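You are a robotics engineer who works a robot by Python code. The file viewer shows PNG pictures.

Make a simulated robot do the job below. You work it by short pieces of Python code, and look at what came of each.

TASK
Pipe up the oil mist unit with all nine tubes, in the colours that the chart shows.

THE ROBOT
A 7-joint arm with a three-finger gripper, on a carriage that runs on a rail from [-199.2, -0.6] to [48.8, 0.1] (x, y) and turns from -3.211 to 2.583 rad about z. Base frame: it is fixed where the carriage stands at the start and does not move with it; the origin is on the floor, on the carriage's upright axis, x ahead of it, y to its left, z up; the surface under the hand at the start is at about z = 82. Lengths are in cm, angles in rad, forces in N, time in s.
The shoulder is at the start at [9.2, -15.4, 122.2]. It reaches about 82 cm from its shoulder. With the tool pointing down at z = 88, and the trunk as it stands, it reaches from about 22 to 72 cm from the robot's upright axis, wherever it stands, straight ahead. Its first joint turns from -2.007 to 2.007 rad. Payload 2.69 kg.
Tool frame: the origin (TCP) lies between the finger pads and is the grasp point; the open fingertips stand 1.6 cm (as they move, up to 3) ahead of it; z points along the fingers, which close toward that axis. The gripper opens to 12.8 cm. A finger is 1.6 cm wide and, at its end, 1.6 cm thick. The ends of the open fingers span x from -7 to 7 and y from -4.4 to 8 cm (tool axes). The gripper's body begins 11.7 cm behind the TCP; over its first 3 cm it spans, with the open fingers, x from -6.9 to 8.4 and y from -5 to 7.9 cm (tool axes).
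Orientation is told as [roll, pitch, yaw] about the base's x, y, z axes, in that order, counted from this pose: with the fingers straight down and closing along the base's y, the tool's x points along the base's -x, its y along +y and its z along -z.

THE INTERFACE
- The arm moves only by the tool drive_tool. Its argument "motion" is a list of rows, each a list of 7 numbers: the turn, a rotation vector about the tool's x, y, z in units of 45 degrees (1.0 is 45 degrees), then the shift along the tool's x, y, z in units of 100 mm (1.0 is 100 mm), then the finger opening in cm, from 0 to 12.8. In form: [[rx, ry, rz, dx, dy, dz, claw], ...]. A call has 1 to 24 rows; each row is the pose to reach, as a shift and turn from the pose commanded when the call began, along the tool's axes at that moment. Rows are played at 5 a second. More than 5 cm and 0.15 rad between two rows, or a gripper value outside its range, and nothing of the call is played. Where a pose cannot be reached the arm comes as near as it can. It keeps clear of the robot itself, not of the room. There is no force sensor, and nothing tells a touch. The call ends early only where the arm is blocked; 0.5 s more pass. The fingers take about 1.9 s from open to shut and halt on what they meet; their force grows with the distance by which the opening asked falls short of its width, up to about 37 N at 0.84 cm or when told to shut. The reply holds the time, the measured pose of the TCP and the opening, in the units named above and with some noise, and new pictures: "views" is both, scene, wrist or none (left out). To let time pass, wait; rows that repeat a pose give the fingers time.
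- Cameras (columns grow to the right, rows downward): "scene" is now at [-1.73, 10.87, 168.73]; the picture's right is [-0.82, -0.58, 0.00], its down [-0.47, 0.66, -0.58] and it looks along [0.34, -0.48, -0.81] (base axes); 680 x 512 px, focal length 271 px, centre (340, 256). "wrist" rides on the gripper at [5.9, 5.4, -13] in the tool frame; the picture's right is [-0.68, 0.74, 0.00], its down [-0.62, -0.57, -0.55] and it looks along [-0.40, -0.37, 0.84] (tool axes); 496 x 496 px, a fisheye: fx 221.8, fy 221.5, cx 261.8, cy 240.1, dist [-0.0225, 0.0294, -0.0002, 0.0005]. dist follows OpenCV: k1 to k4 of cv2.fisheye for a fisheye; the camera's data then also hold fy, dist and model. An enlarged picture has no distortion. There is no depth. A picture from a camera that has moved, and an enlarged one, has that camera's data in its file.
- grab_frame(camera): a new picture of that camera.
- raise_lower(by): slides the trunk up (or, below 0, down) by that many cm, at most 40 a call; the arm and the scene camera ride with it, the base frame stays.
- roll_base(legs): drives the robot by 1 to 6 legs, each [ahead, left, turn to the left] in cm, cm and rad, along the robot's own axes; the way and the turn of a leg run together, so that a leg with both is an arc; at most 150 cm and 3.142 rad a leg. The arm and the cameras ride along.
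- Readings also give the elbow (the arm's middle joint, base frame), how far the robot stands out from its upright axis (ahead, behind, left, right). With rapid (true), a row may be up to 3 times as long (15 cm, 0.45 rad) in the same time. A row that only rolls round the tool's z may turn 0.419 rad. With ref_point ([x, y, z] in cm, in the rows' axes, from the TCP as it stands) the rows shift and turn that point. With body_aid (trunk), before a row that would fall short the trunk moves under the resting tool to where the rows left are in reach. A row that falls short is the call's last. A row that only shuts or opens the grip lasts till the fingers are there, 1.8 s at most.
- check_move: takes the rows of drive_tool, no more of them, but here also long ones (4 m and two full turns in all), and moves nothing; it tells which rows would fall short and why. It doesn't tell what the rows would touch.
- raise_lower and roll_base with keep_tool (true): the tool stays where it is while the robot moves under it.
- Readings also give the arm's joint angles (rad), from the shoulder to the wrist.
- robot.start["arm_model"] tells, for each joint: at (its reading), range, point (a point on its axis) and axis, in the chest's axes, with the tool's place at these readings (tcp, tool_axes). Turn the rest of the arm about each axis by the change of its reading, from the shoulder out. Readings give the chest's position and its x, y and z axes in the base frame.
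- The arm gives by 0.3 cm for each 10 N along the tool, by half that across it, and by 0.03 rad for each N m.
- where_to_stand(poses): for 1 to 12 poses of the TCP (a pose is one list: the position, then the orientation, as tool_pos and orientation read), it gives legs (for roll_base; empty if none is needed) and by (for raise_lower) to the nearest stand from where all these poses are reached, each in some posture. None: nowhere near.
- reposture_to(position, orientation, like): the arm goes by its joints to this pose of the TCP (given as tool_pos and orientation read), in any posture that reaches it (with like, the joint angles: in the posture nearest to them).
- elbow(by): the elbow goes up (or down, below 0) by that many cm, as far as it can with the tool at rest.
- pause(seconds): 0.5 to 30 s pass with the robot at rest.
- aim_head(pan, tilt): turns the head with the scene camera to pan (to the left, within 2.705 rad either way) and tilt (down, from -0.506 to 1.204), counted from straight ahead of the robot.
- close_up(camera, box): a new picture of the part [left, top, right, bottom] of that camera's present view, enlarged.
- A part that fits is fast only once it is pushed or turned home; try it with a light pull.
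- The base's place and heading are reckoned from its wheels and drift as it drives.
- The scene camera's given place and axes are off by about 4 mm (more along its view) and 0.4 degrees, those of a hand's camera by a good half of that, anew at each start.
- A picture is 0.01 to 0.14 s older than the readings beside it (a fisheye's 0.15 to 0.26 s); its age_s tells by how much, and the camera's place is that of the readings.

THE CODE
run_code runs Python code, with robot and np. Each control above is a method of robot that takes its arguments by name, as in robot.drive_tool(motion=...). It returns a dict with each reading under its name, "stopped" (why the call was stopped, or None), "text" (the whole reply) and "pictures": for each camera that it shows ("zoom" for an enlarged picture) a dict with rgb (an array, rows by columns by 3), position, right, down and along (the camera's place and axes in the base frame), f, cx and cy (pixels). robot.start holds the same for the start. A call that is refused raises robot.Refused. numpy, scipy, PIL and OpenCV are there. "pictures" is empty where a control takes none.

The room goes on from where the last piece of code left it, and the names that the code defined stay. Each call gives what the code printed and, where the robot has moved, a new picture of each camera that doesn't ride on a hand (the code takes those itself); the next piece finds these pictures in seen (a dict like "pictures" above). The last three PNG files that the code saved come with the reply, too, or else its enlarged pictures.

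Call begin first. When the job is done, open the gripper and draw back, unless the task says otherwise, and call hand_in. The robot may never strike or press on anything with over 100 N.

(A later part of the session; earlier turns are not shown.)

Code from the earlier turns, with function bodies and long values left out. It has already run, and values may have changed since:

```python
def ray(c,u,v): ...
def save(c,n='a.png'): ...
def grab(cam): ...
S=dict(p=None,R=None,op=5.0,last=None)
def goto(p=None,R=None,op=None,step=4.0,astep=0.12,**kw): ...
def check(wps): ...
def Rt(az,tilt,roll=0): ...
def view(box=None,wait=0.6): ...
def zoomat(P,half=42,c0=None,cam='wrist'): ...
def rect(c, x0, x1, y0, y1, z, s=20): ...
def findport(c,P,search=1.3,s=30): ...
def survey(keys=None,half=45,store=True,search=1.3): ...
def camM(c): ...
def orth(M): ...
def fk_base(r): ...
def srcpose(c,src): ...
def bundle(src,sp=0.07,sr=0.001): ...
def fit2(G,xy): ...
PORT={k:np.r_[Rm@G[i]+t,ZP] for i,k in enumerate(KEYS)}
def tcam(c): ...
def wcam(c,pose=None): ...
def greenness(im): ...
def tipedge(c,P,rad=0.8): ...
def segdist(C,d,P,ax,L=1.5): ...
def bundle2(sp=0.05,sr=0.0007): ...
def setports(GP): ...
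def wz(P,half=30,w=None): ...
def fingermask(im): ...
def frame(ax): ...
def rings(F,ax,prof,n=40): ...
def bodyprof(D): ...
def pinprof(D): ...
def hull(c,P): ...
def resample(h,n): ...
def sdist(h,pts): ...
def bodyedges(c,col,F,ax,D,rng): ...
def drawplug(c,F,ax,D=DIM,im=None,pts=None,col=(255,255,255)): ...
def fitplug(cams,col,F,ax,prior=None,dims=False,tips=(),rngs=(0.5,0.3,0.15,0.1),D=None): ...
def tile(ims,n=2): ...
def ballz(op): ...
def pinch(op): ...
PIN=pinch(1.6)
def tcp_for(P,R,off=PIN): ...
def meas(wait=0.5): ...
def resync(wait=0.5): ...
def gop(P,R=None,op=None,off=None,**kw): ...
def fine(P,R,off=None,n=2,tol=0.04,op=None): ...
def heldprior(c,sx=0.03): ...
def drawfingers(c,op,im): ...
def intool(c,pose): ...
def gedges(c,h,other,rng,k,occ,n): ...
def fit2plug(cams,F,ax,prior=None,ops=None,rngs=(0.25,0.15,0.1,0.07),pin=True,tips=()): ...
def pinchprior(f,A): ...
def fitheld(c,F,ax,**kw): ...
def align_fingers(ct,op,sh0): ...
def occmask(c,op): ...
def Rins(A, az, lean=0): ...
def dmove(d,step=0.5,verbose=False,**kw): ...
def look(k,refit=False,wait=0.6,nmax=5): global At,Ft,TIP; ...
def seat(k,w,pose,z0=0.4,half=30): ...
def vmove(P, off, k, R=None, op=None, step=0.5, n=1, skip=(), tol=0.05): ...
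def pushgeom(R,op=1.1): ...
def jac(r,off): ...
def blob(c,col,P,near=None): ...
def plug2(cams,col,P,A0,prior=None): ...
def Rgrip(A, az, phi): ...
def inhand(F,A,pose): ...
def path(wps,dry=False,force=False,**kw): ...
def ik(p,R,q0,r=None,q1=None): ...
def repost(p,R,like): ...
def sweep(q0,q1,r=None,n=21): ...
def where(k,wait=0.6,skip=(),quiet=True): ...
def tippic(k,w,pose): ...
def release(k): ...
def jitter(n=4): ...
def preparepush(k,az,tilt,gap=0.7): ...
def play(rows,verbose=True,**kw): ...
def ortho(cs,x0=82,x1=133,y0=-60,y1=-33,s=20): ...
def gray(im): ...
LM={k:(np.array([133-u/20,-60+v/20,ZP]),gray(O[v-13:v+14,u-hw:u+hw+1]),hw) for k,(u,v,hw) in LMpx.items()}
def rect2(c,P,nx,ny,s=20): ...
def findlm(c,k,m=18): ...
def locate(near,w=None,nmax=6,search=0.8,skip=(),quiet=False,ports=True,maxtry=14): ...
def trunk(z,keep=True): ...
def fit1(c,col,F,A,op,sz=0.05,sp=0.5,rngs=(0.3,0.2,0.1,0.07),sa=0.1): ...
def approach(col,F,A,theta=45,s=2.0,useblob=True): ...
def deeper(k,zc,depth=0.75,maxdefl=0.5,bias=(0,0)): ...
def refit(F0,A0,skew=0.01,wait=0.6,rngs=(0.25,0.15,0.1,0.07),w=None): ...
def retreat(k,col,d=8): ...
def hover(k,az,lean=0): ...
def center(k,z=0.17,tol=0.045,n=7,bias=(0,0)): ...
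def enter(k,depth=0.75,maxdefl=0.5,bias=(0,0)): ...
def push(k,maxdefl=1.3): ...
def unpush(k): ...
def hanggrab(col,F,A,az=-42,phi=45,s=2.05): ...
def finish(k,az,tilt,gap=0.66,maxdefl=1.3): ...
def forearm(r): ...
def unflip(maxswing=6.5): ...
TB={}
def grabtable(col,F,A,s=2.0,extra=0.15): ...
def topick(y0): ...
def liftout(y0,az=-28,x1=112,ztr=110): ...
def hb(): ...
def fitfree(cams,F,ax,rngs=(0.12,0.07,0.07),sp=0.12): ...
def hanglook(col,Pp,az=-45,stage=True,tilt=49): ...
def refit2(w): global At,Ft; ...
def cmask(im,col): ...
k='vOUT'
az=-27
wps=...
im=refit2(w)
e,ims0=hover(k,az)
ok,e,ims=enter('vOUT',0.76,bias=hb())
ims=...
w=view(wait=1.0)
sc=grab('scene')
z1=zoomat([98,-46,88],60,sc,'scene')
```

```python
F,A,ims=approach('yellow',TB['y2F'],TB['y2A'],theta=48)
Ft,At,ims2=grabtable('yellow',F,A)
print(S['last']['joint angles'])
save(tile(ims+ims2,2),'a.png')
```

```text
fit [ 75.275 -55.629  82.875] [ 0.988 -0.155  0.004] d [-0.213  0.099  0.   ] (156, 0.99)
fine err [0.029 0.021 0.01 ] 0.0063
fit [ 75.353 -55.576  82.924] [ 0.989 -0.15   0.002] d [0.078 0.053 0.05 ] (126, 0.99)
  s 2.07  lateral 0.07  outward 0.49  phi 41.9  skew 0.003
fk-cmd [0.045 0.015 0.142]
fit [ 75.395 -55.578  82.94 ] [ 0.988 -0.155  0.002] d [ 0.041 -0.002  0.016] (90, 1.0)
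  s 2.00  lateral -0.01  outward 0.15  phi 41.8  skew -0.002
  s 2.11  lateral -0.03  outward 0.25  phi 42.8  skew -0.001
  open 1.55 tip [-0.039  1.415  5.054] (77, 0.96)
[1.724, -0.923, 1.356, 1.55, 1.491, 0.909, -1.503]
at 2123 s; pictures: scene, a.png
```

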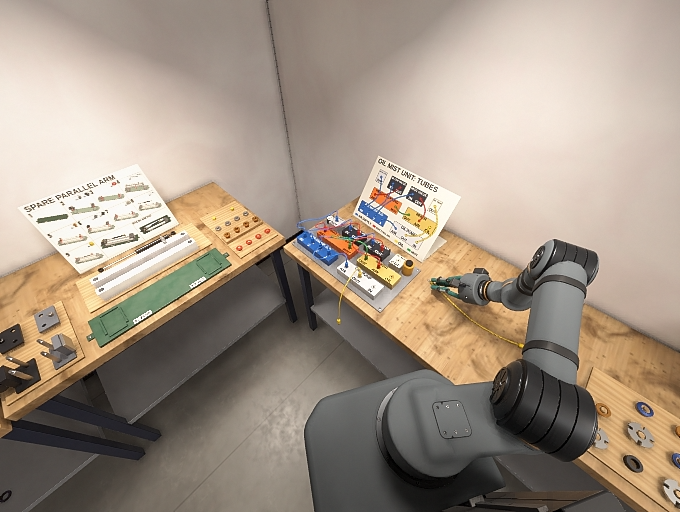

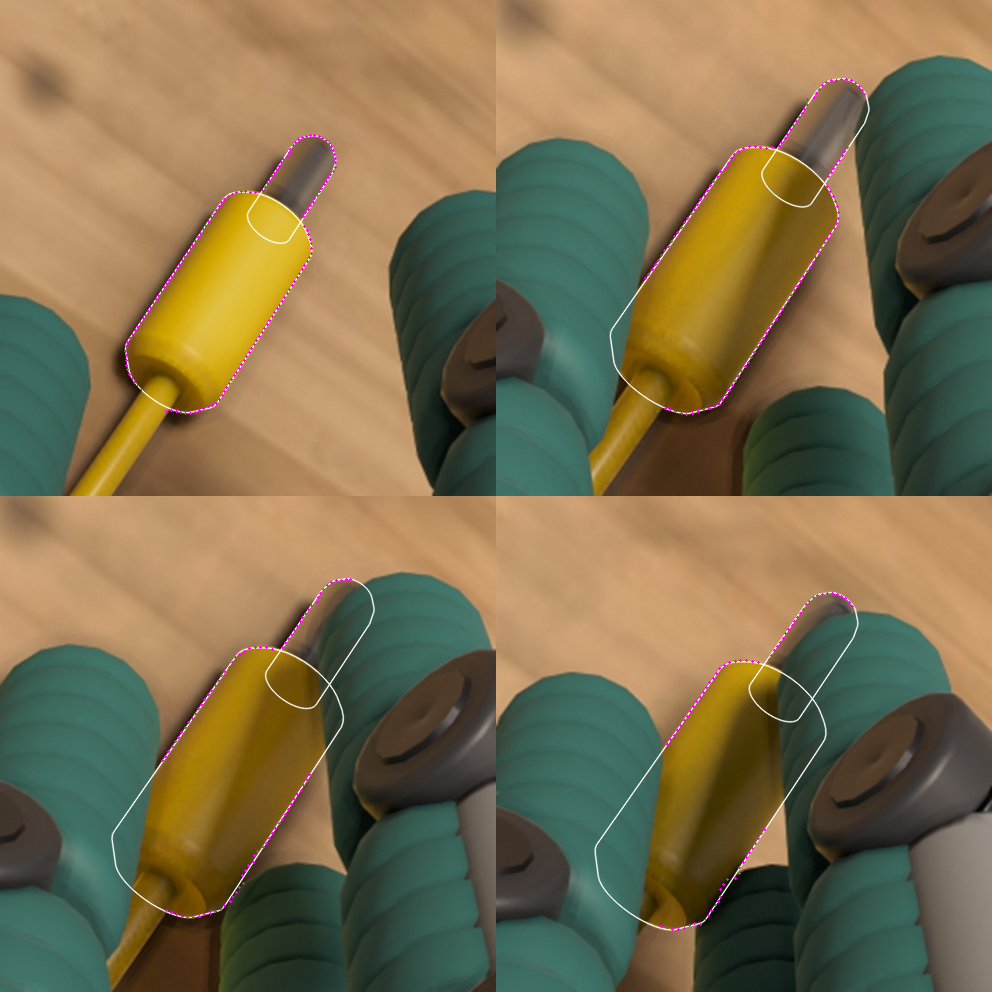

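```python
P=S['p']+S['R']@PIN;y0=-54;y1=-52
path([([P[0]-1,y0,97],Rt(-4,32,0)),([68,y1,109],Rt(0,14,-10)),([65,y1,115],Rt(0,5,-25))],step=1.8,astep=0.08,verbose=False)
path([([64,y1,122],Rt(0,0,-30))],step=0.6,astep=0.08,verbose=False)
r=robot.pause(seconds=1.0);S['last']=r;sc=grab('scene');z1=zoomat([66,y0,98],130,sc,'scene');save(z1,'a.png')
k='pIN';r0=S['last']
for zt in (100,104,108,116,125):
    rr=dict(r0);rr['chest position']=[r0['chest position'][0],r0['chest position'][1],zt]
    for azz in (-38,-50,-62):
        R=Rins(At,azz);q,e=ik(tcp_for(PORT[k]+[0,0,3],R,PIN),R,[1.3,-1.7,0.5,2.1,-2.0,0.4,0.6],rr)
        print(zt,azz,np.round(q,2),round(e,2))
```

```text
100 -38 [ 1.38 -1.65  0.19  2.3  -1.87  0.3   0.44] 0.0
100 -50 [ 1.26 -1.68  0.21  2.28 -1.6   0.56  0.32] 0.0
100 -62 [ 1.17 -1.69  0.26  2.19 -1.44  0.79  0.28] 0.0
104 -38 [ 1.6  -1.85  0.39  2.21 -2.25  0.34  0.8 ] 0.0
104 -50 [ 1.37 -1.78  0.36  2.26 -1.88  0.55  0.63] 0.0
104 -62 [ 1.21 -1.73  0.39  2.22 -1.61  0.74  0.53] 0.0
108 -38 [ 1.67 -1.91  0.53  2.19 -2.56  0.43  1.07] 0.0
108 -50 [ 1.49 -1.88  0.53  2.21 -2.1   0.58  0.85] 0.0
108 -62 [ 1.29 -1.8   0.53  2.19 -1.78  0.73  0.74] 0.0
116 -38 [ 1.77 -1.99  0.82  2.1  -2.86  0.63  1.27] 0.0
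116 -50 [ 1.62 -1.99  0.82  2.1  -2.43  0.69  1.14] 0.0
116 -62 [ 1.44 -1.93  0.83  2.07 -2.04  0.75  1.03] 0.0
125 -38 [ 1.95 -2.16  1.14  1.82 -2.86  0.66  1.25] 1.0
125 -50 [ 1.65 -2.01  1.13  1.96 -2.63  0.82  1.3 ] 0.0
125 -62 [ 1.52 -1.99  1.14  1.89 -2.23  0.81  1.21] 0.0
at 2134 s; pictures: scene, a.png
```

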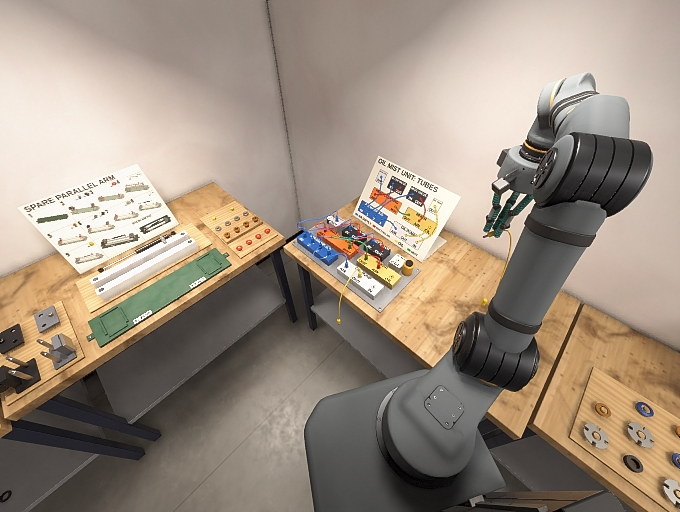

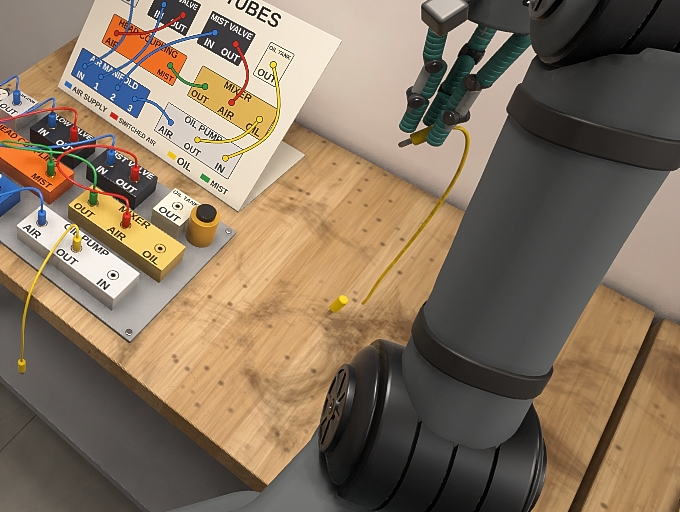

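```python
ims=[]
for i in range(3):
    S['last']=robot.pause(seconds=1.5);sc=grab('scene');ims.append(zoomat([64,-52,92],60,sc,'scene')['rgb'])
save(tile(ims,3),'a.png');w=view(wait=0.5);save(w,'b.png')
```

```text
at 2145 s; pictures: scene, b.png
```

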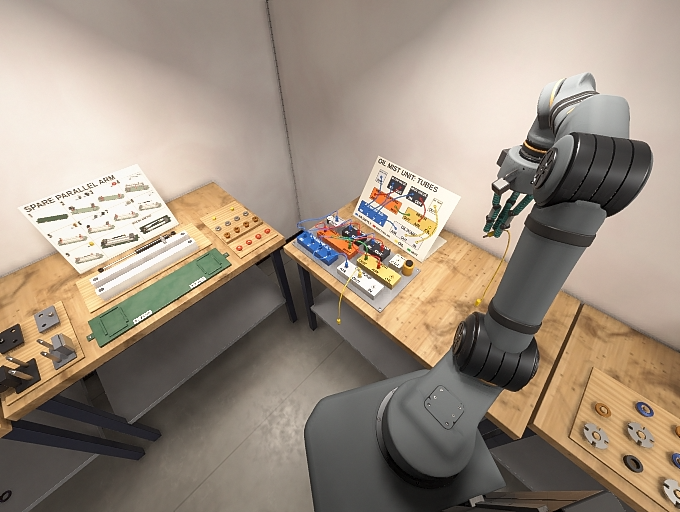

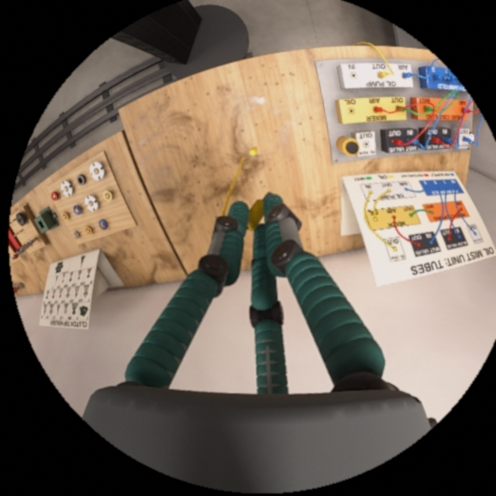

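```python
S['last']=robot.pause(seconds=12);sc=grab('scene');ims.append(zoomat([64,-52,92],60,sc,'scene')['rgb'])
save(tile(ims,2),'a.png')
```

```text
at 2161 s; pictures: scene, a.png
```

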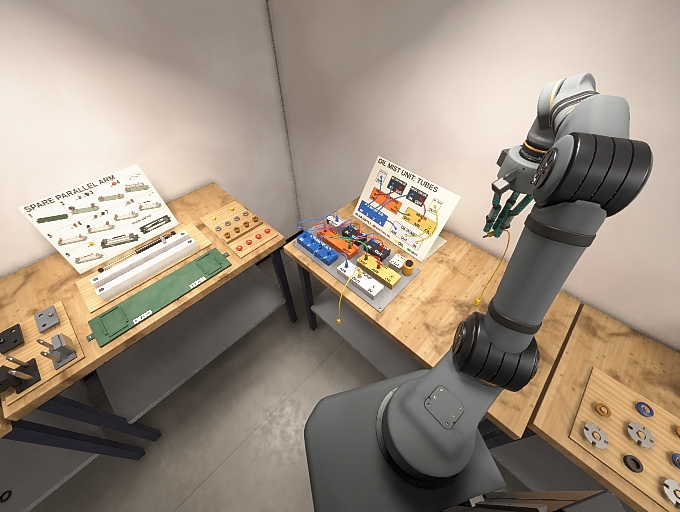

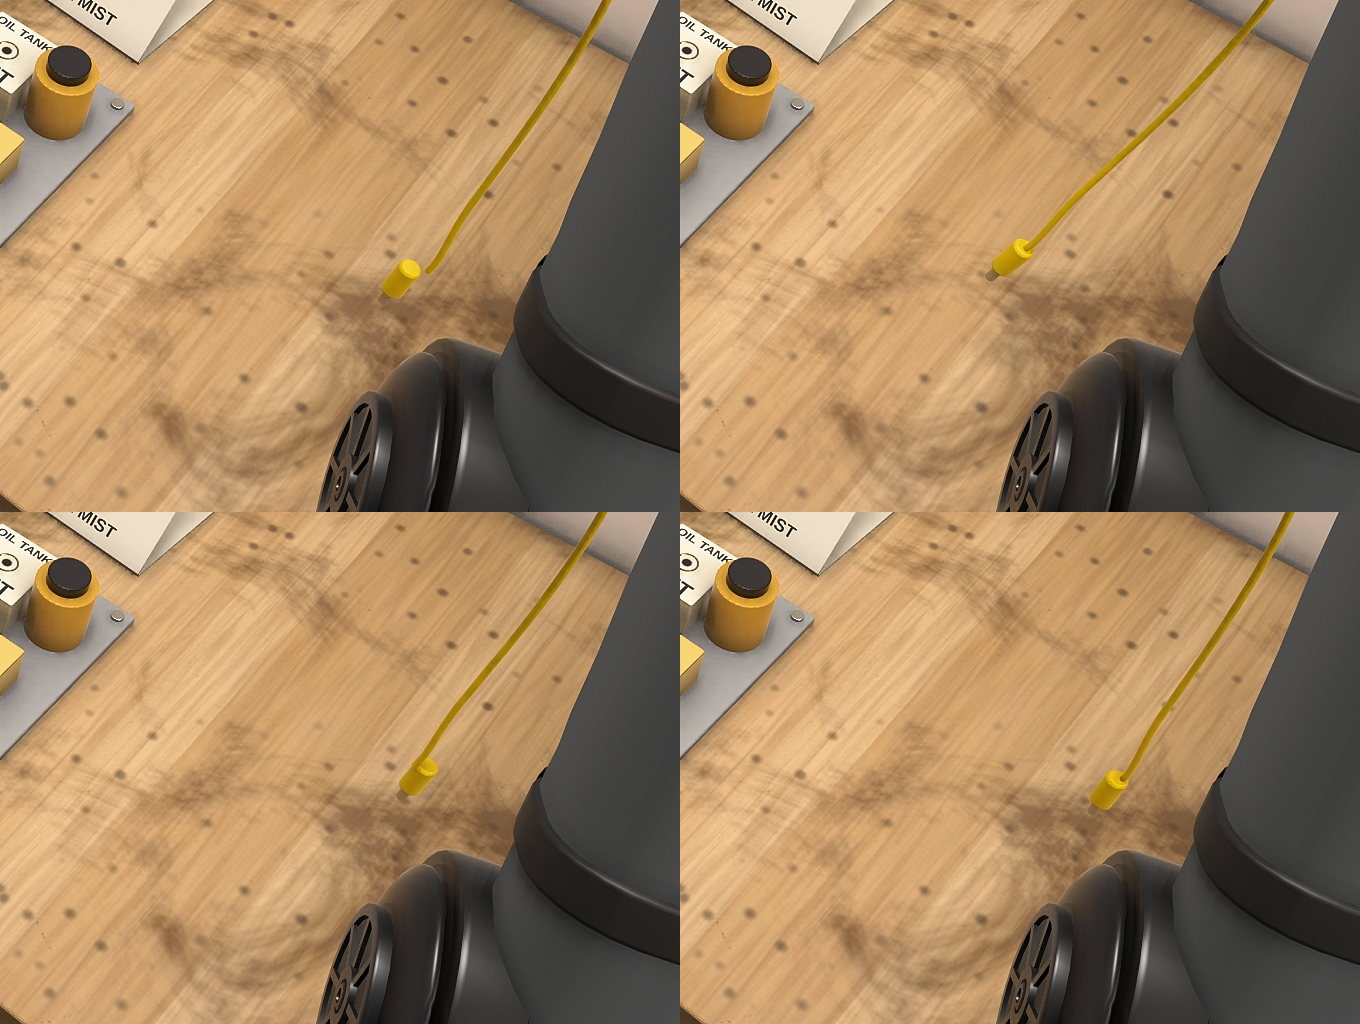

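```python
az=-52
wps=[([66,-46,124],Rt(10,0,-10)),([72,-38,124],Rt(45,0,0)),([81,-26,123],Rt(75,0,0)),([86,-20,120],Rt(az,0,180)),([86,-20,117],Rt(az,20,180))]
path(wps,step=1.2,astep=0.08,verbose=False)
print(S['last']['joint angles'],S['last']['chest position'])
trunk(108,keep=False)
R=Rins(At,az)
path([([86,-23,97],R)],step=1.2,astep=0.06)
S['last']=robot.pause(seconds=3)
wps=[([85,-32,95.5],R),([86.5,-37,95],R),(PORT[k]+[-0.7,0.3,7.5],R)]
print(path(wps+[(PORT[k]+[0,0,3],R)],step=1.2,dry=True))
path(wps,step=1.0)
w=view(wait=1.5);save(w,'b.png')
im=refit2(w)
e,ims0=hover(k,az)
save(tile([im]+ims0,3),'a.png')
```

```text
[0.518, -1.353, -0.216, 2.316, -0.702, 1.11, -0.454] [48.35, 0.09, 125.26]
at [ 84.92 -21.24  97.94] err [ 0.238  0.07  -0.199] 0.006 open 1.55 q [ 0.719 -1.936  0.021  2.58  -1.342  1.045  0.565]
every row is in reach
at [ 87.48 -36.05  94.88] err [ 0.011 -0.062 -0.137] 0.003 open 1.55 q [ 1.283 -1.726  0.314  2.32  -1.836  0.597  0.623]
  s 2.10  lateral -0.03  outward 0.27  phi 44.6  skew -0.005
  open 1.55 tip [-0.049  1.484  4.989] (70, 1.0)
  s 2.10  lateral -0.03  outward 0.26  phi 44.7  skew -0.002
  open 1.55 tip [-0.04   1.49   4.976] (70, 1.0)
locate [('pIN', 0.8), ('pI', 0.8), ('xOIL', 0.6), ('xL', 0.9), ('pO', 0.5), ('xA', 0.7)] dp [-0.018 -0.138  0.077] dr [ 0.828 -2.167 -1.579]
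locate [('pIN', 0.2), ('xOIL', 0.2), ('xL', 1.4), ('tank', 0.6), ('tO', 0.9)] dp [ 0.05  -0.027  0.014] dr [ 0.346  0.433 -0.078]
tip rel port [ 0.077 -0.059  0.544] axis [-0. -0. -1.] q [ 1.484 -1.918  0.52   2.218 -2.072  0.651  0.845]
at 2200 s; pictures: scene, b.png, a.png
```

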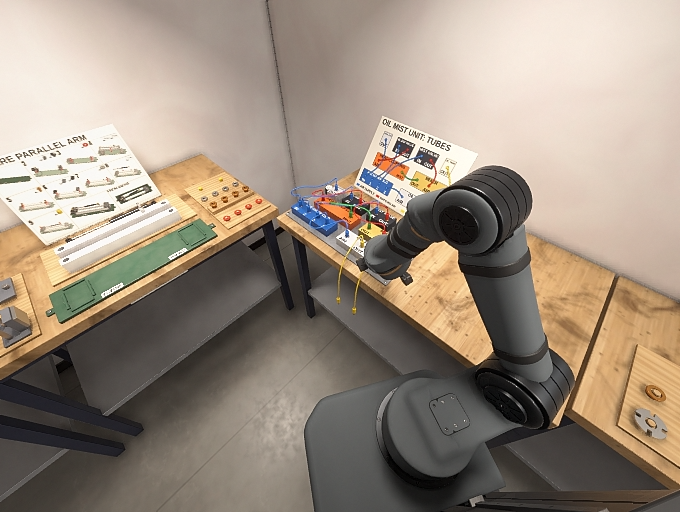

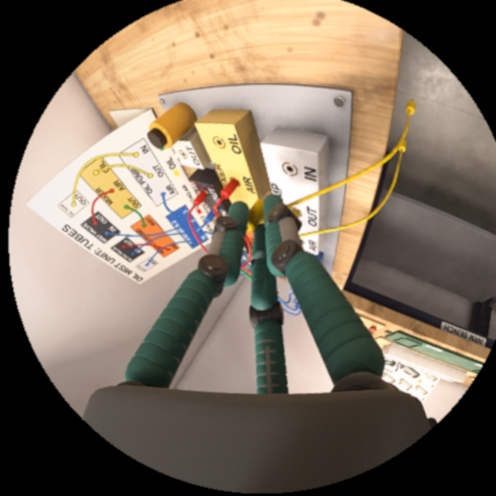

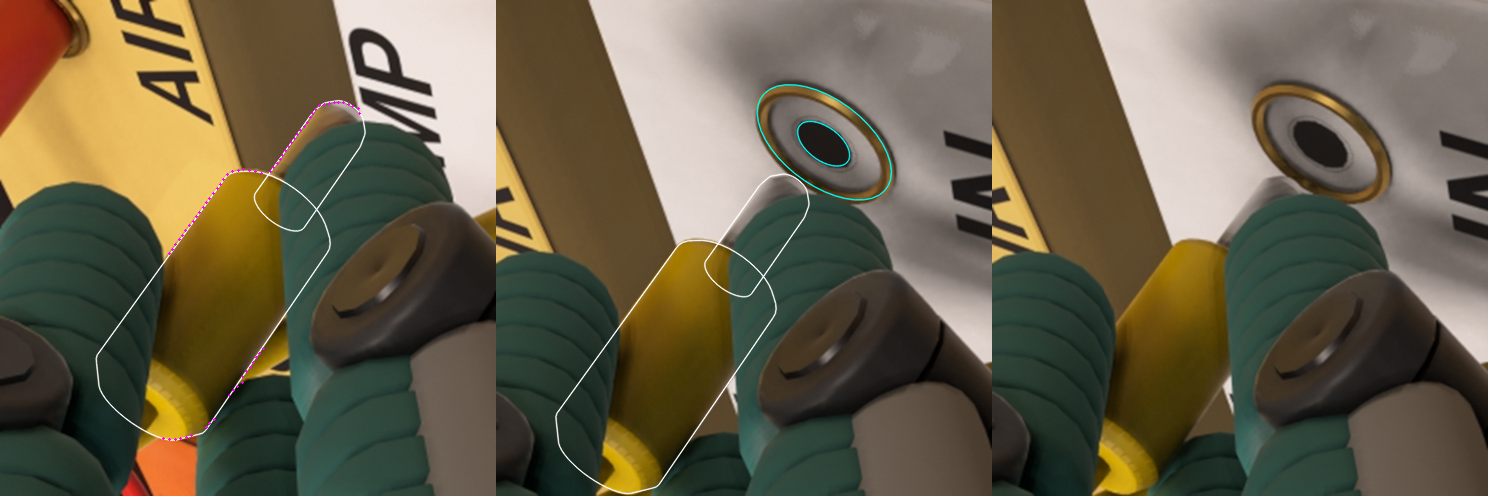

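```python
ok,e,ims=enter('pIN',0.76,bias=hb())
print(ok,e)
if ok and e[2]<-0.6: ims=ims[2:]+finish('pIN',az,40)
save(tile(ims,3),'a.png')
```

```text
c [ 0.208 -0.178  0.515]
 c [ 0.002 -0.072  0.209]
 c [-0.038  0.053  0.202]
 c [-0.038  0.052  0.202]
 c [-0.04   0.054  0.203]
 c [ 0.033 -0.013  0.203]
tip [-0.013  0.028 -0.271] defl -0.05 1.55
tip [ 0.001  0.009 -0.388] defl 0.05 1.55
tip [-0.013  0.024 -0.508] defl 0.15 1.55
tip [-0.018  0.026 -0.745] defl 0.13 1.55
True [-0.018  0.026 -0.745]
locate [('xOIL', 0.5), ('xL', 1.1), ('tank', 0.3), ('tO', 1.0)] dp [ 0.158 -0.031  0.046] dr [ 0.662 -0.2   -0.354]
pinch [0.007 0.026 4.283] 1.12 [ 1.361 -1.763  0.449  2.224 -1.855  0.539  0.654]
seat pIN [-0.006 -0.004  0.573] [-0.001  0.017 -1.   ] (70, 1.0)
pinch [ 0.028 -0.023  3.88 ] defl 0.12 gap~0.70 1.12
pinch [-0.01  -0.007  3.77 ] defl 0.28 gap~0.59 1.12
pinch [-0.088  0.011  3.646] defl 0.43 gap~0.48 1.13
pinch [-0.066  0.086  3.552] defl 0.60 gap~0.44 1.19
pinch [-0.048  0.072  3.273] defl 0.49 gap~0.16 1.19
pinch [0.004 0.07  3.174] defl 0.66 gap~0.06 1.19
pinch [-0.022  0.099  3.196] defl 0.86 gap~0.08 1.19
HOME
locate [('xOIL', 0.6), ('xL', 0.9), ('xO', 0.3), ('tank', 0.4), ('tO', 0.8)] dp [ 0.104 -0.106  0.044] dr [ 1.18  -0.965  0.162]
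seat pIN [-0.012 -0.008  0.021] [-0.009  0.011 -1.   ] (84, 0.89)
at 2266 s; pictures: scene, a.png
```

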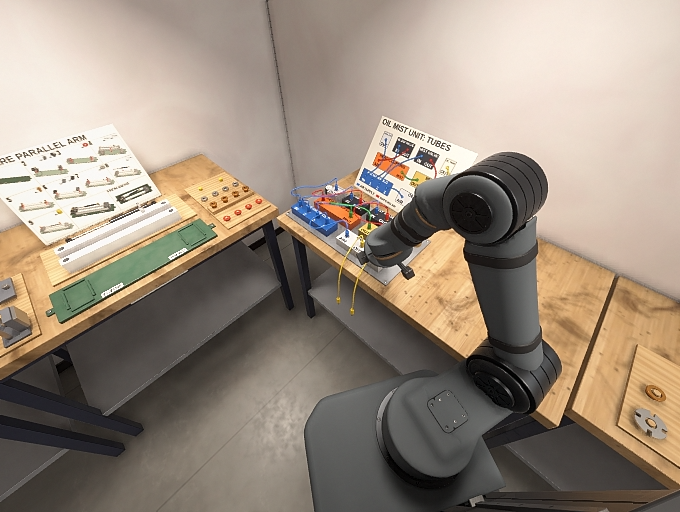

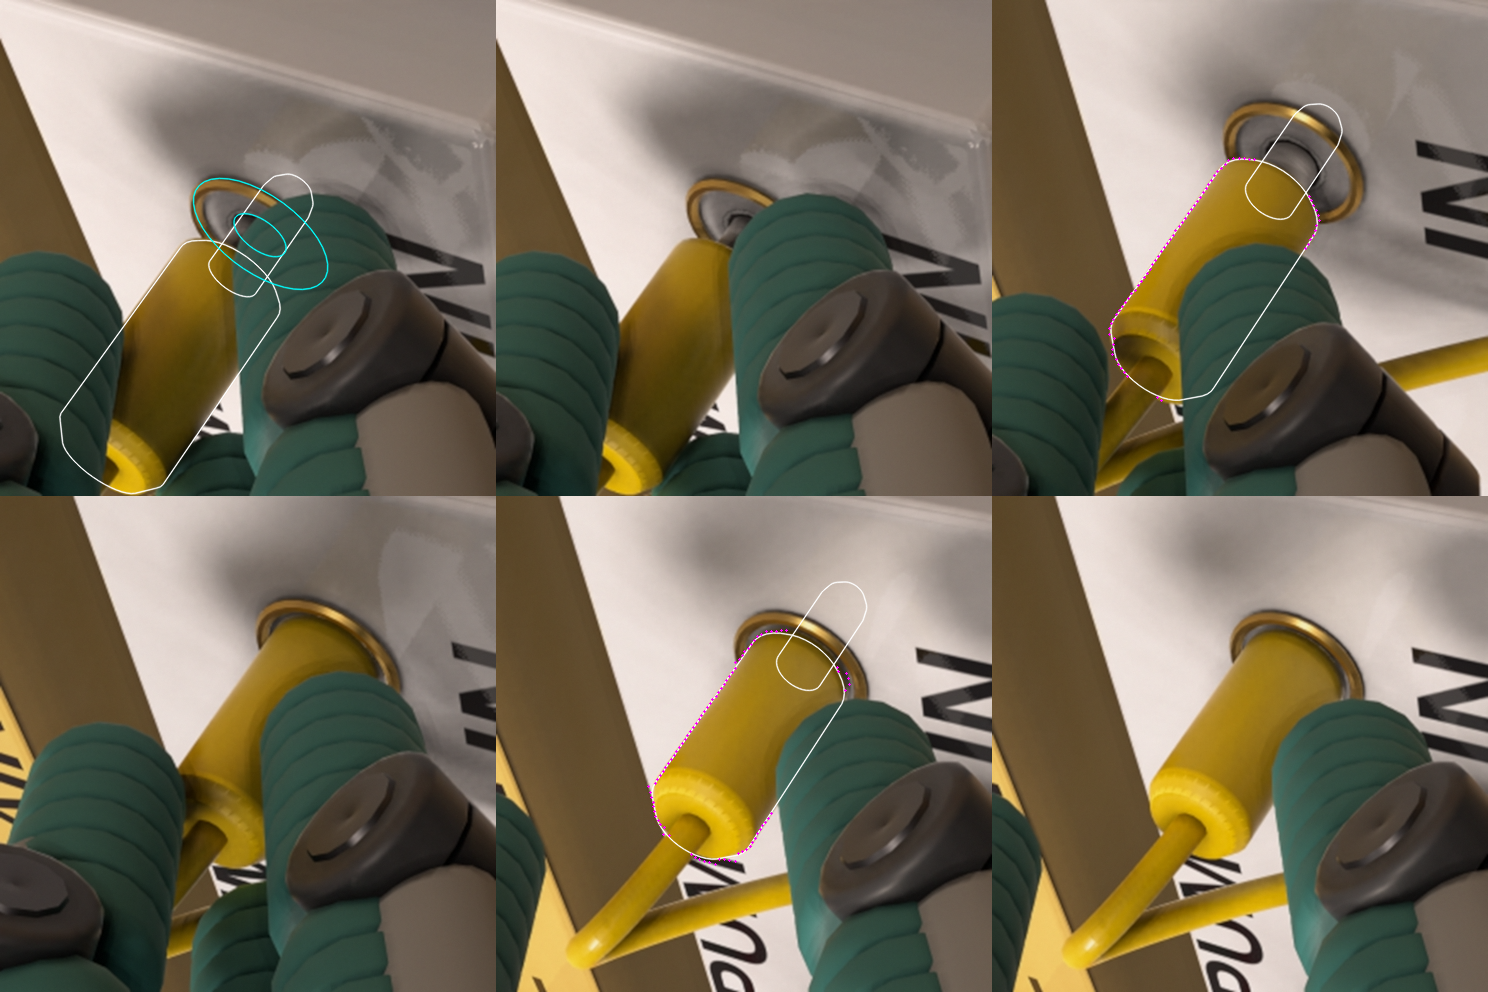

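```python
retreat('pIN','yellow',9)
path([([80,-36,104],Rt(-55,30,180))],step=2)
sc=grab('scene');z1=zoomat([92,-30,80],65,sc,'scene');save(z1,'a.png')
z2=zoomat([89,-26.5,66],30,sc,'scene')
u=blob(z2,'yellow',np.array([88,-26.5,65.]));d=ray(z2,*u);Pp=z2['position']+d*(-26.5-z2['position'][1])/d[1];print(Pp)
for azz in (-60,-70,-80,-90):
    R=Rt(azz,49,180);R2=Rt(azz,40,180)
    wps=[([Pp[0]-13*np.cos(np.radians(azz))/0.707,-19,96],Rt(azz*0.7-5,46,180)),(Pp-R[:,2]*13+[0,0,4],R),(Pp-R[:,2]*9,R),(Pp-R2[:,2]*4,R2),(Pp,R2)]
    print(azz,path(wps,step=2,dry=True))
```

```text
at [ 79.01 -34.47 105.48] err [ 0.064  0.024 -0.104] 0.006 open 3.01 q [ 1.244 -1.567 -0.157  2.176 -0.73   0.908 -0.778]
[ 88.768 -26.5    66.953]
-60 would fall short: row 4, 5, 6, 7, 8, 9, 10, 11 (row 4: joint 2, 4 at its end (1 is at the shoulder); short by 0.9 cm and 0.017 rad; another posture of the arm reaches the last pose; with body_aid the robot looks for a place from which the rows are in reach)
-70 every row is in reach
-80 every row is in reach
-90 every row is in reach
at 2269 s; pictures: scene, a.png
```

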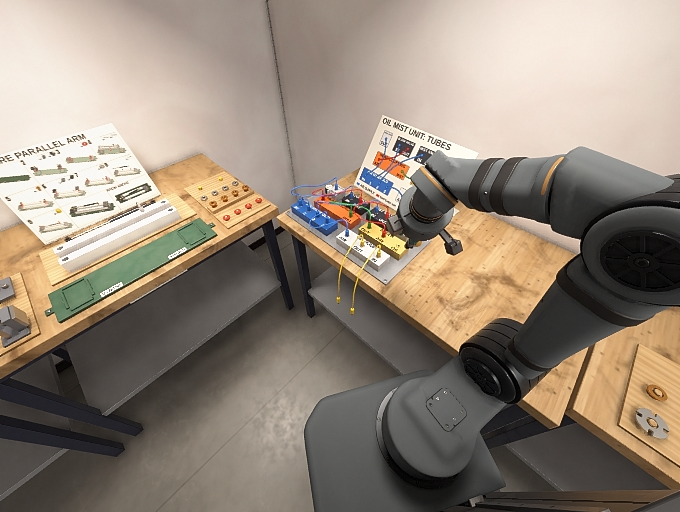

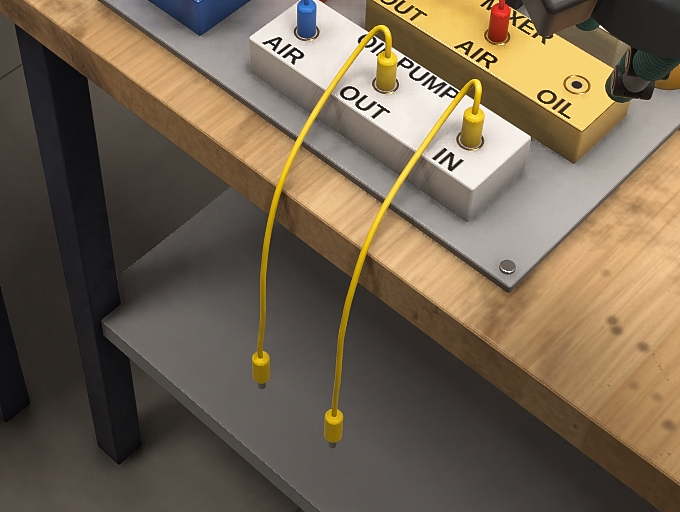

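```python
Pp=np.array([89.5,-26.5,65.5])
path([([83,-24,104],Rt(-60,40,180))],step=2,verbose=False)
F,A,ims=hanglook('yellow',Pp,az=-80)
print(S['last']['joint angles'])
save(tile(ims,2),'a.png')
```

```text
at [ 87.86 -17.56  72.18] err [-0.069  0.031 -0.124] 0.002 open 4.51 q [ 0.688 -1.923  1.246  1.84  -1.295  1.028  1.237]
plug F [ 89.953 -26.423  63.432] A [-0.032  0.046 -0.998] (313, 0.99) [0.01 0.01]
free fit F [ 89.926 -26.298  63.513] A [-0.026  0.029 -0.999] dl [ 0.067 -0.062 -0.038] 310 0.99
[0.62, -1.74, 1.283, 1.707, -1.353, 1.075, 1.107]
at 2279 s; pictures: scene, c.png, a.png
```

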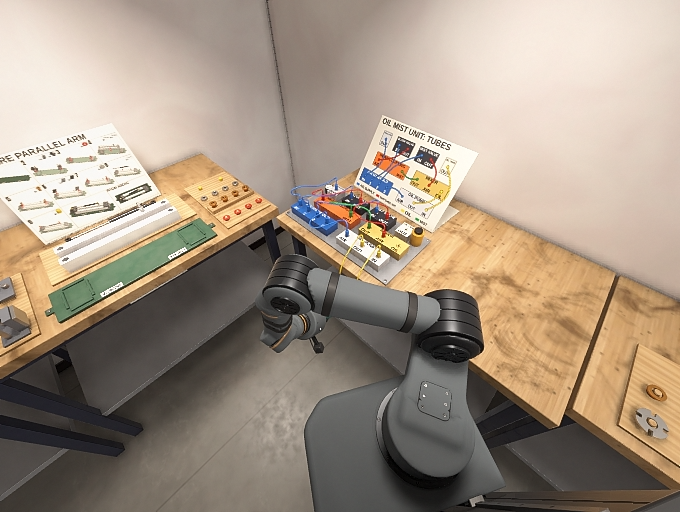

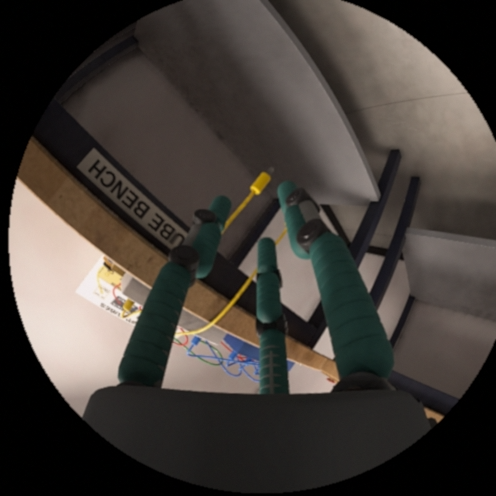

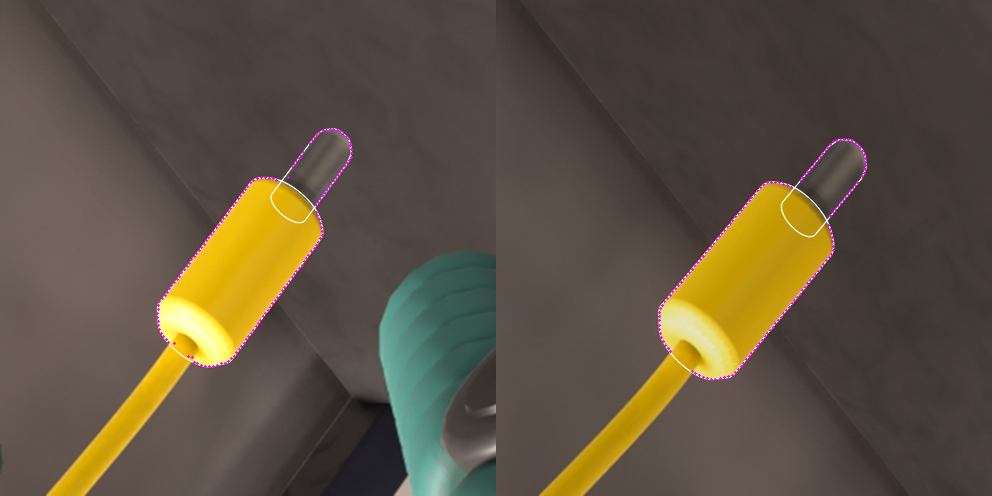

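```python
Ft,At,ims=hanggrab('yellow',F,A,-75,38)
print(S['last']['joint angles'],S['last']['opening'])
save(tile(ims,2),'a.png')
print({k:np.round(v[0],1) for k,v in LM.items()})
```

```text
fit [ 89.869 -26.444  63.511] d [-0.057 -0.146 -0.002] (124, 0.92)
  s 3.25  lateral 0.03  outward 2.33  phi 38.2  skew 0.001
fit [ 89.91  -26.509  63.433] d [ 0.041 -0.065 -0.078] (141, 0.91)
  s 2.07  lateral 0.03  outward 0.40  phi 38.2  skew -0.001
fit [ 89.883 -26.57   63.45 ] d [-0.028 -0.061  0.017] (83, 0.99)
  s 2.17  lateral 0.05  outward 0.01  phi 37.7  skew -0.005
  s 2.27  lateral -0.03  outward 0.02  phi 38.5  skew -0.002
  open 1.54 tip [-0.04   1.482  5.196] (66, 0.91)
[0.986, -1.836, 1.285, 1.806, -1.618, 0.731, 1.26] 1.54
{'rO': array([125.5, -52.6,  86.4]), 'BLOW': array([116.9, -57. ,  86.4]), 'VALb': array([112.2, -57. ,  86.4]), 'bI': array([117. , -52.6,  86.4]), 'bO': array([112. , -52.6,  86.4]), 'MISTv': array([104.2, -57. ,  86.4]), 'VALv': array([ 99.4, -57. ,  86.4]), 'vI': array([104. , -52.7,  86.4]), 'vO': array([ 99. , -52.7,  86.4]), 'TANK': array([ 90.6, -57.1,  86.4]), 'tO': array([ 90.6, -52.7,  86.4]), 'HEAD': array([122. , -48.4,  86.4]), 'COUP': array([117. , -48.5,  86.4]), 'LING': array([112. , -48.5,  86.4]), 'hA': array([124.5, -44.1,  86.4]), 'hM': array([109.5, -44.2,  86.4]), 'MIXER': array([ 94. , -48.6,  86.4]), 'xO': array([100.5, -44.2,  86.4]), 'xA': array([ 94. , -44.2,  86.4]), 'xL': array([ 87.5, -44.3,  86.4]), 'AIRm': array([125.7, -40. ,  86.4]), 'MANI': array([121.5, -40. ,  86.4]), 'FOLD': array([116.9, -40. ,  86.4]), 'mI': array([128.5, -35.6,  86.4]), 'n1': array([123.4, -35.6,  86.4]), 'n2': array([118.4, -35.6,  86.4]), 'n3': array([113.4, -35.6,  86.4]), 'OILp': array([ 99.2, -40.1,  86.4]), 'PUMP': array([ 94.8, -40.1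,  86.4]), 'pA': array([103.4, -35.7,  86.4]), 'pO': array([ 96.4, -35.8,  86.4]), 'pI': array([ 89.5, -35.8,  86.4])}
at 2293 s; pictures: scene, a.png
```

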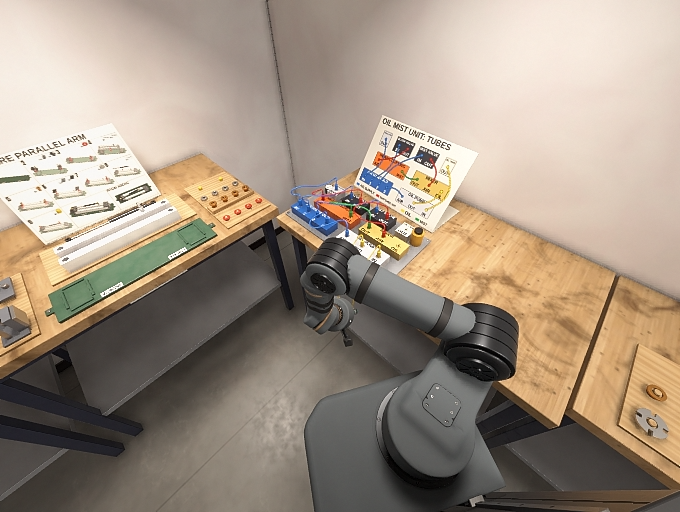

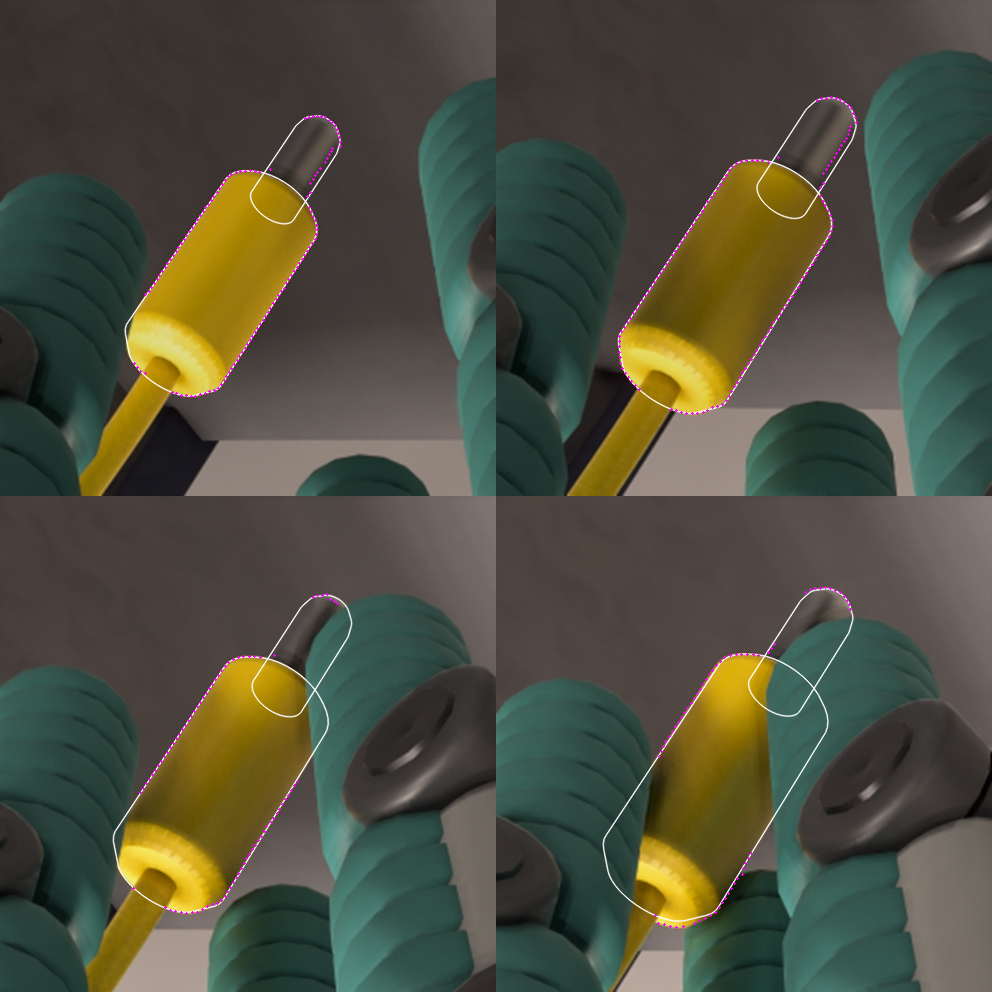

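```python
k='tank';az=-60
R=Rins(At,az)
wps=[([88.5,-22.5,71],Rins(At,-75)),([87,-22.5,94],Rins(At,-68)),([86,-30,106],Rins(At,-52)),([85,-41,110],Rins(At,-38)),([86,-50,103],Rins(At,-38)),([89,-54,97],Rins(At,-48)),(PORT[k]+[-0.3,0.2,8],R)]
print(path(wps+[(PORT[k]+[0,0,3],R)],step=1.5,dry=True))
path(wps[:5],step=1.3,astep=0.06)
w=view(wait=1.0);save(w,'b.png')
sc=grab('scene');z1=zoomat([92,-44,92],70,sc,'scene');save(z1,'a.png')
```

```text
every row is in reach
at [ 84.28 -48.68 104.22] err [-0.105  0.055 -0.076] 0.008 open 1.54 q [ 1.436 -1.271  0.209  1.913 -0.033  0.401 -1.777]
at 2311 s; pictures: scene, b.png, a.png
```

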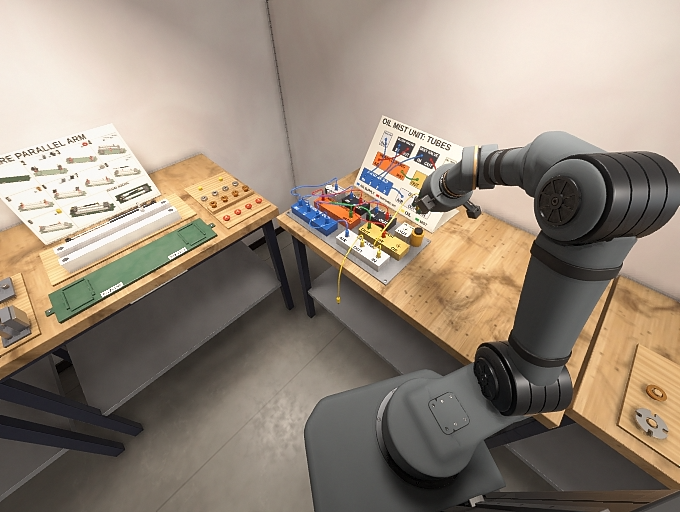

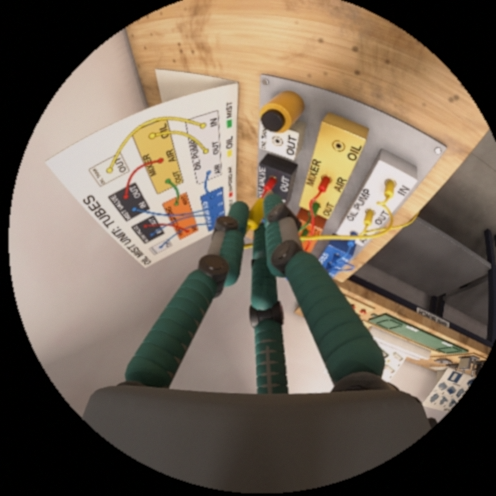

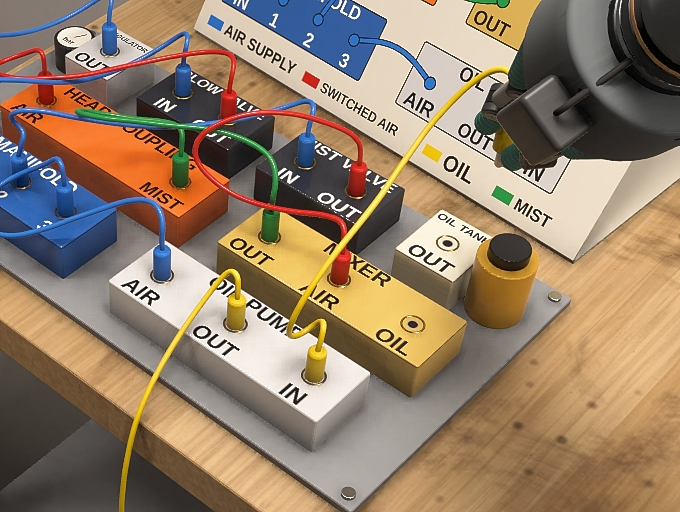

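```python
path(wps[5:],step=1.0,astep=0.05)
w=view(wait=1.2);save(w,'b.png')
im=refit2(w)
e,ims0=hover(k,az)
w=view(wait=0.5)
save(tile([im]+ims0+[w['rgb']],2),'a.png')
```

```text
at [ 89.   -52.84  95.84] err [-0.239  0.155  0.165] 0.007 open 1.54 q [ 1.442 -1.445  0.592  1.681 -1.019  0.464 -0.422]
  s 2.22  lateral -0.03  outward -0.00  phi 39.0  skew 0.007
  open 1.54 tip [-0.006  1.487  5.118] (79, 0.99)
  s 2.24  lateral -0.03  outward 0.01  phi 38.4  skew -0.002
  open 1.54 tip [-0.037  1.461  5.168] (78, 0.99)
locate [('tank', 0.5), ('tO', 1.1), ('xOIL', 1.0), ('MIXER', 0.6), ('vO', 0.3), ('xL', 0.9)] dp [ 0.044 -0.138  0.17 ] dr [ 1.002 -1.343  1.199]
locate [('tank', 0.3), ('tO', 1.9), ('xOIL', 1.2), ('MIXER', 0.2), ('xL', 1.2), ('xA', 0.5)] dp [ 0.043 -0.144  0.098] dr [ 1.12  -1.462  2.728]
tip rel port [0.125 0.077 0.62 ] axis [ 0.008  0.002 -1.   ] q [ 1.511 -1.511  0.71   1.63  -1.122  0.407 -0.279]
at 2330 s; pictures: scene, b.png, a.png
```

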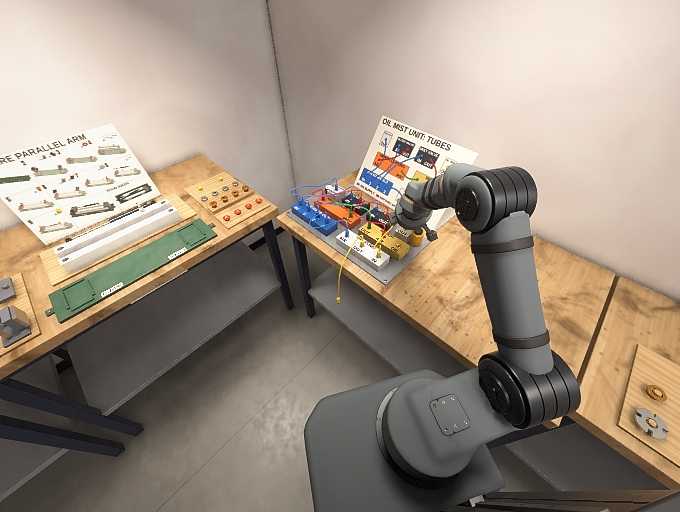

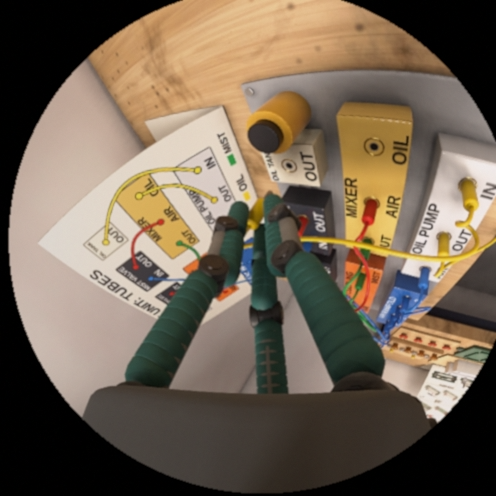

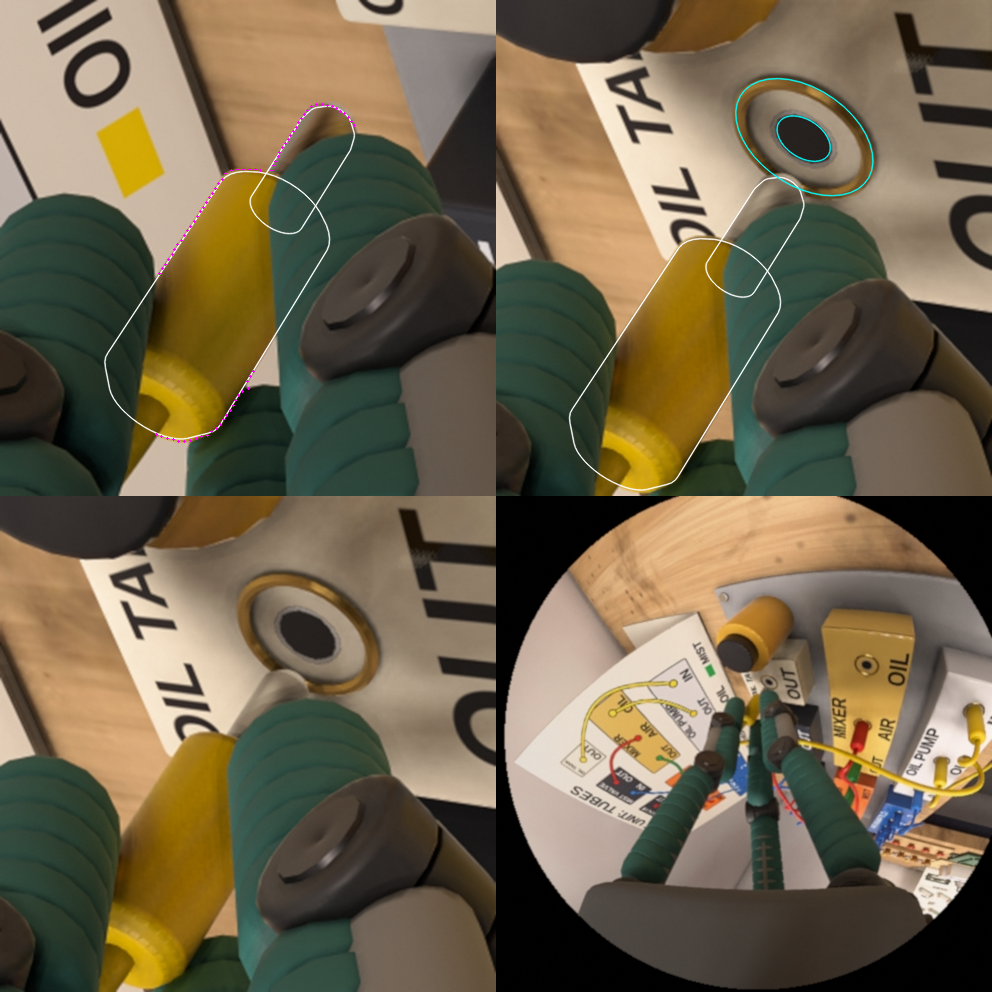

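```python
ok,e,ims=enter('tank',0.76,bias=hb())
print(ok,e)
if ok and e[2]<-0.6: ims=ims[2:]+finish('tank',az,38)
save(tile(ims,3),'a.png')
```

```text
c [0.192 0.008 0.64 ]
 c [-0.035 -0.003  0.221]
tip [ 0.018  0.025 -0.142] defl 0.08 1.54
tip [-0.009  0.045 -0.359] defl 0.08 1.54
tip [-0.075  0.047 -0.629] defl 0.03 1.54
tip [-0.066  0.041 -0.7  ] defl 0.18 1.54
tip [-0.062  0.043 -0.808] defl 0.29 1.54
True [-0.062  0.043 -0.808]
locate [('tO', 0.9), ('xOIL', 1.1), ('MIXER', 0.1), ('vO', 0.2), ('xL', 1.3), ('xA', 0.4)] dp [ 0.052 -0.087  0.049] dr [ 0.653 -0.62   1.655]
pinch [-0.025 -0.03   4.382] 1.11 [ 1.48  -1.48   0.703  1.635 -1.11   0.421 -0.302]
seat tank [-0.005  0.002  0.51 ] [-0.004  0.012 -1.   ] (72, 0.89)
pinch [-0.038 -0.117  3.794] defl 0.03 gap~0.61 1.11
pinch [0.067 0.003 3.745] defl 0.26 gap~0.61 1.16
pinch [0.054 0.168 3.678] defl 0.46 gap~0.56 1.19
pinch [-0.065  0.138  3.575] defl 0.63 gap~0.46 1.19
pinch [0.007 0.1   3.479] defl 0.70 gap~0.42 1.25
pinch [-0.015  0.047  3.178] defl 0.57 gap~0.12 1.25
pinch [-0.044  0.076  3.066] defl 0.63 gap~0.01 1.25
pinch [-0.015  0.048  3.05 ] defl 0.78 gap~-0.01 1.25
HOME
locate [('xOIL', 0.5), ('xL', 1.1), ('xA', 0.6), ('xO', 0.3), ('PUMP', 0.1)] dp [ 0.096 -0.044  0.261] dr [0.711 0.179 0.827]
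seat tank [-0.023 -0.019  0.042] [ 0.     0.013 -1.   ] (87, 0.85)
at 2384 s; pictures: scene, a.png
```

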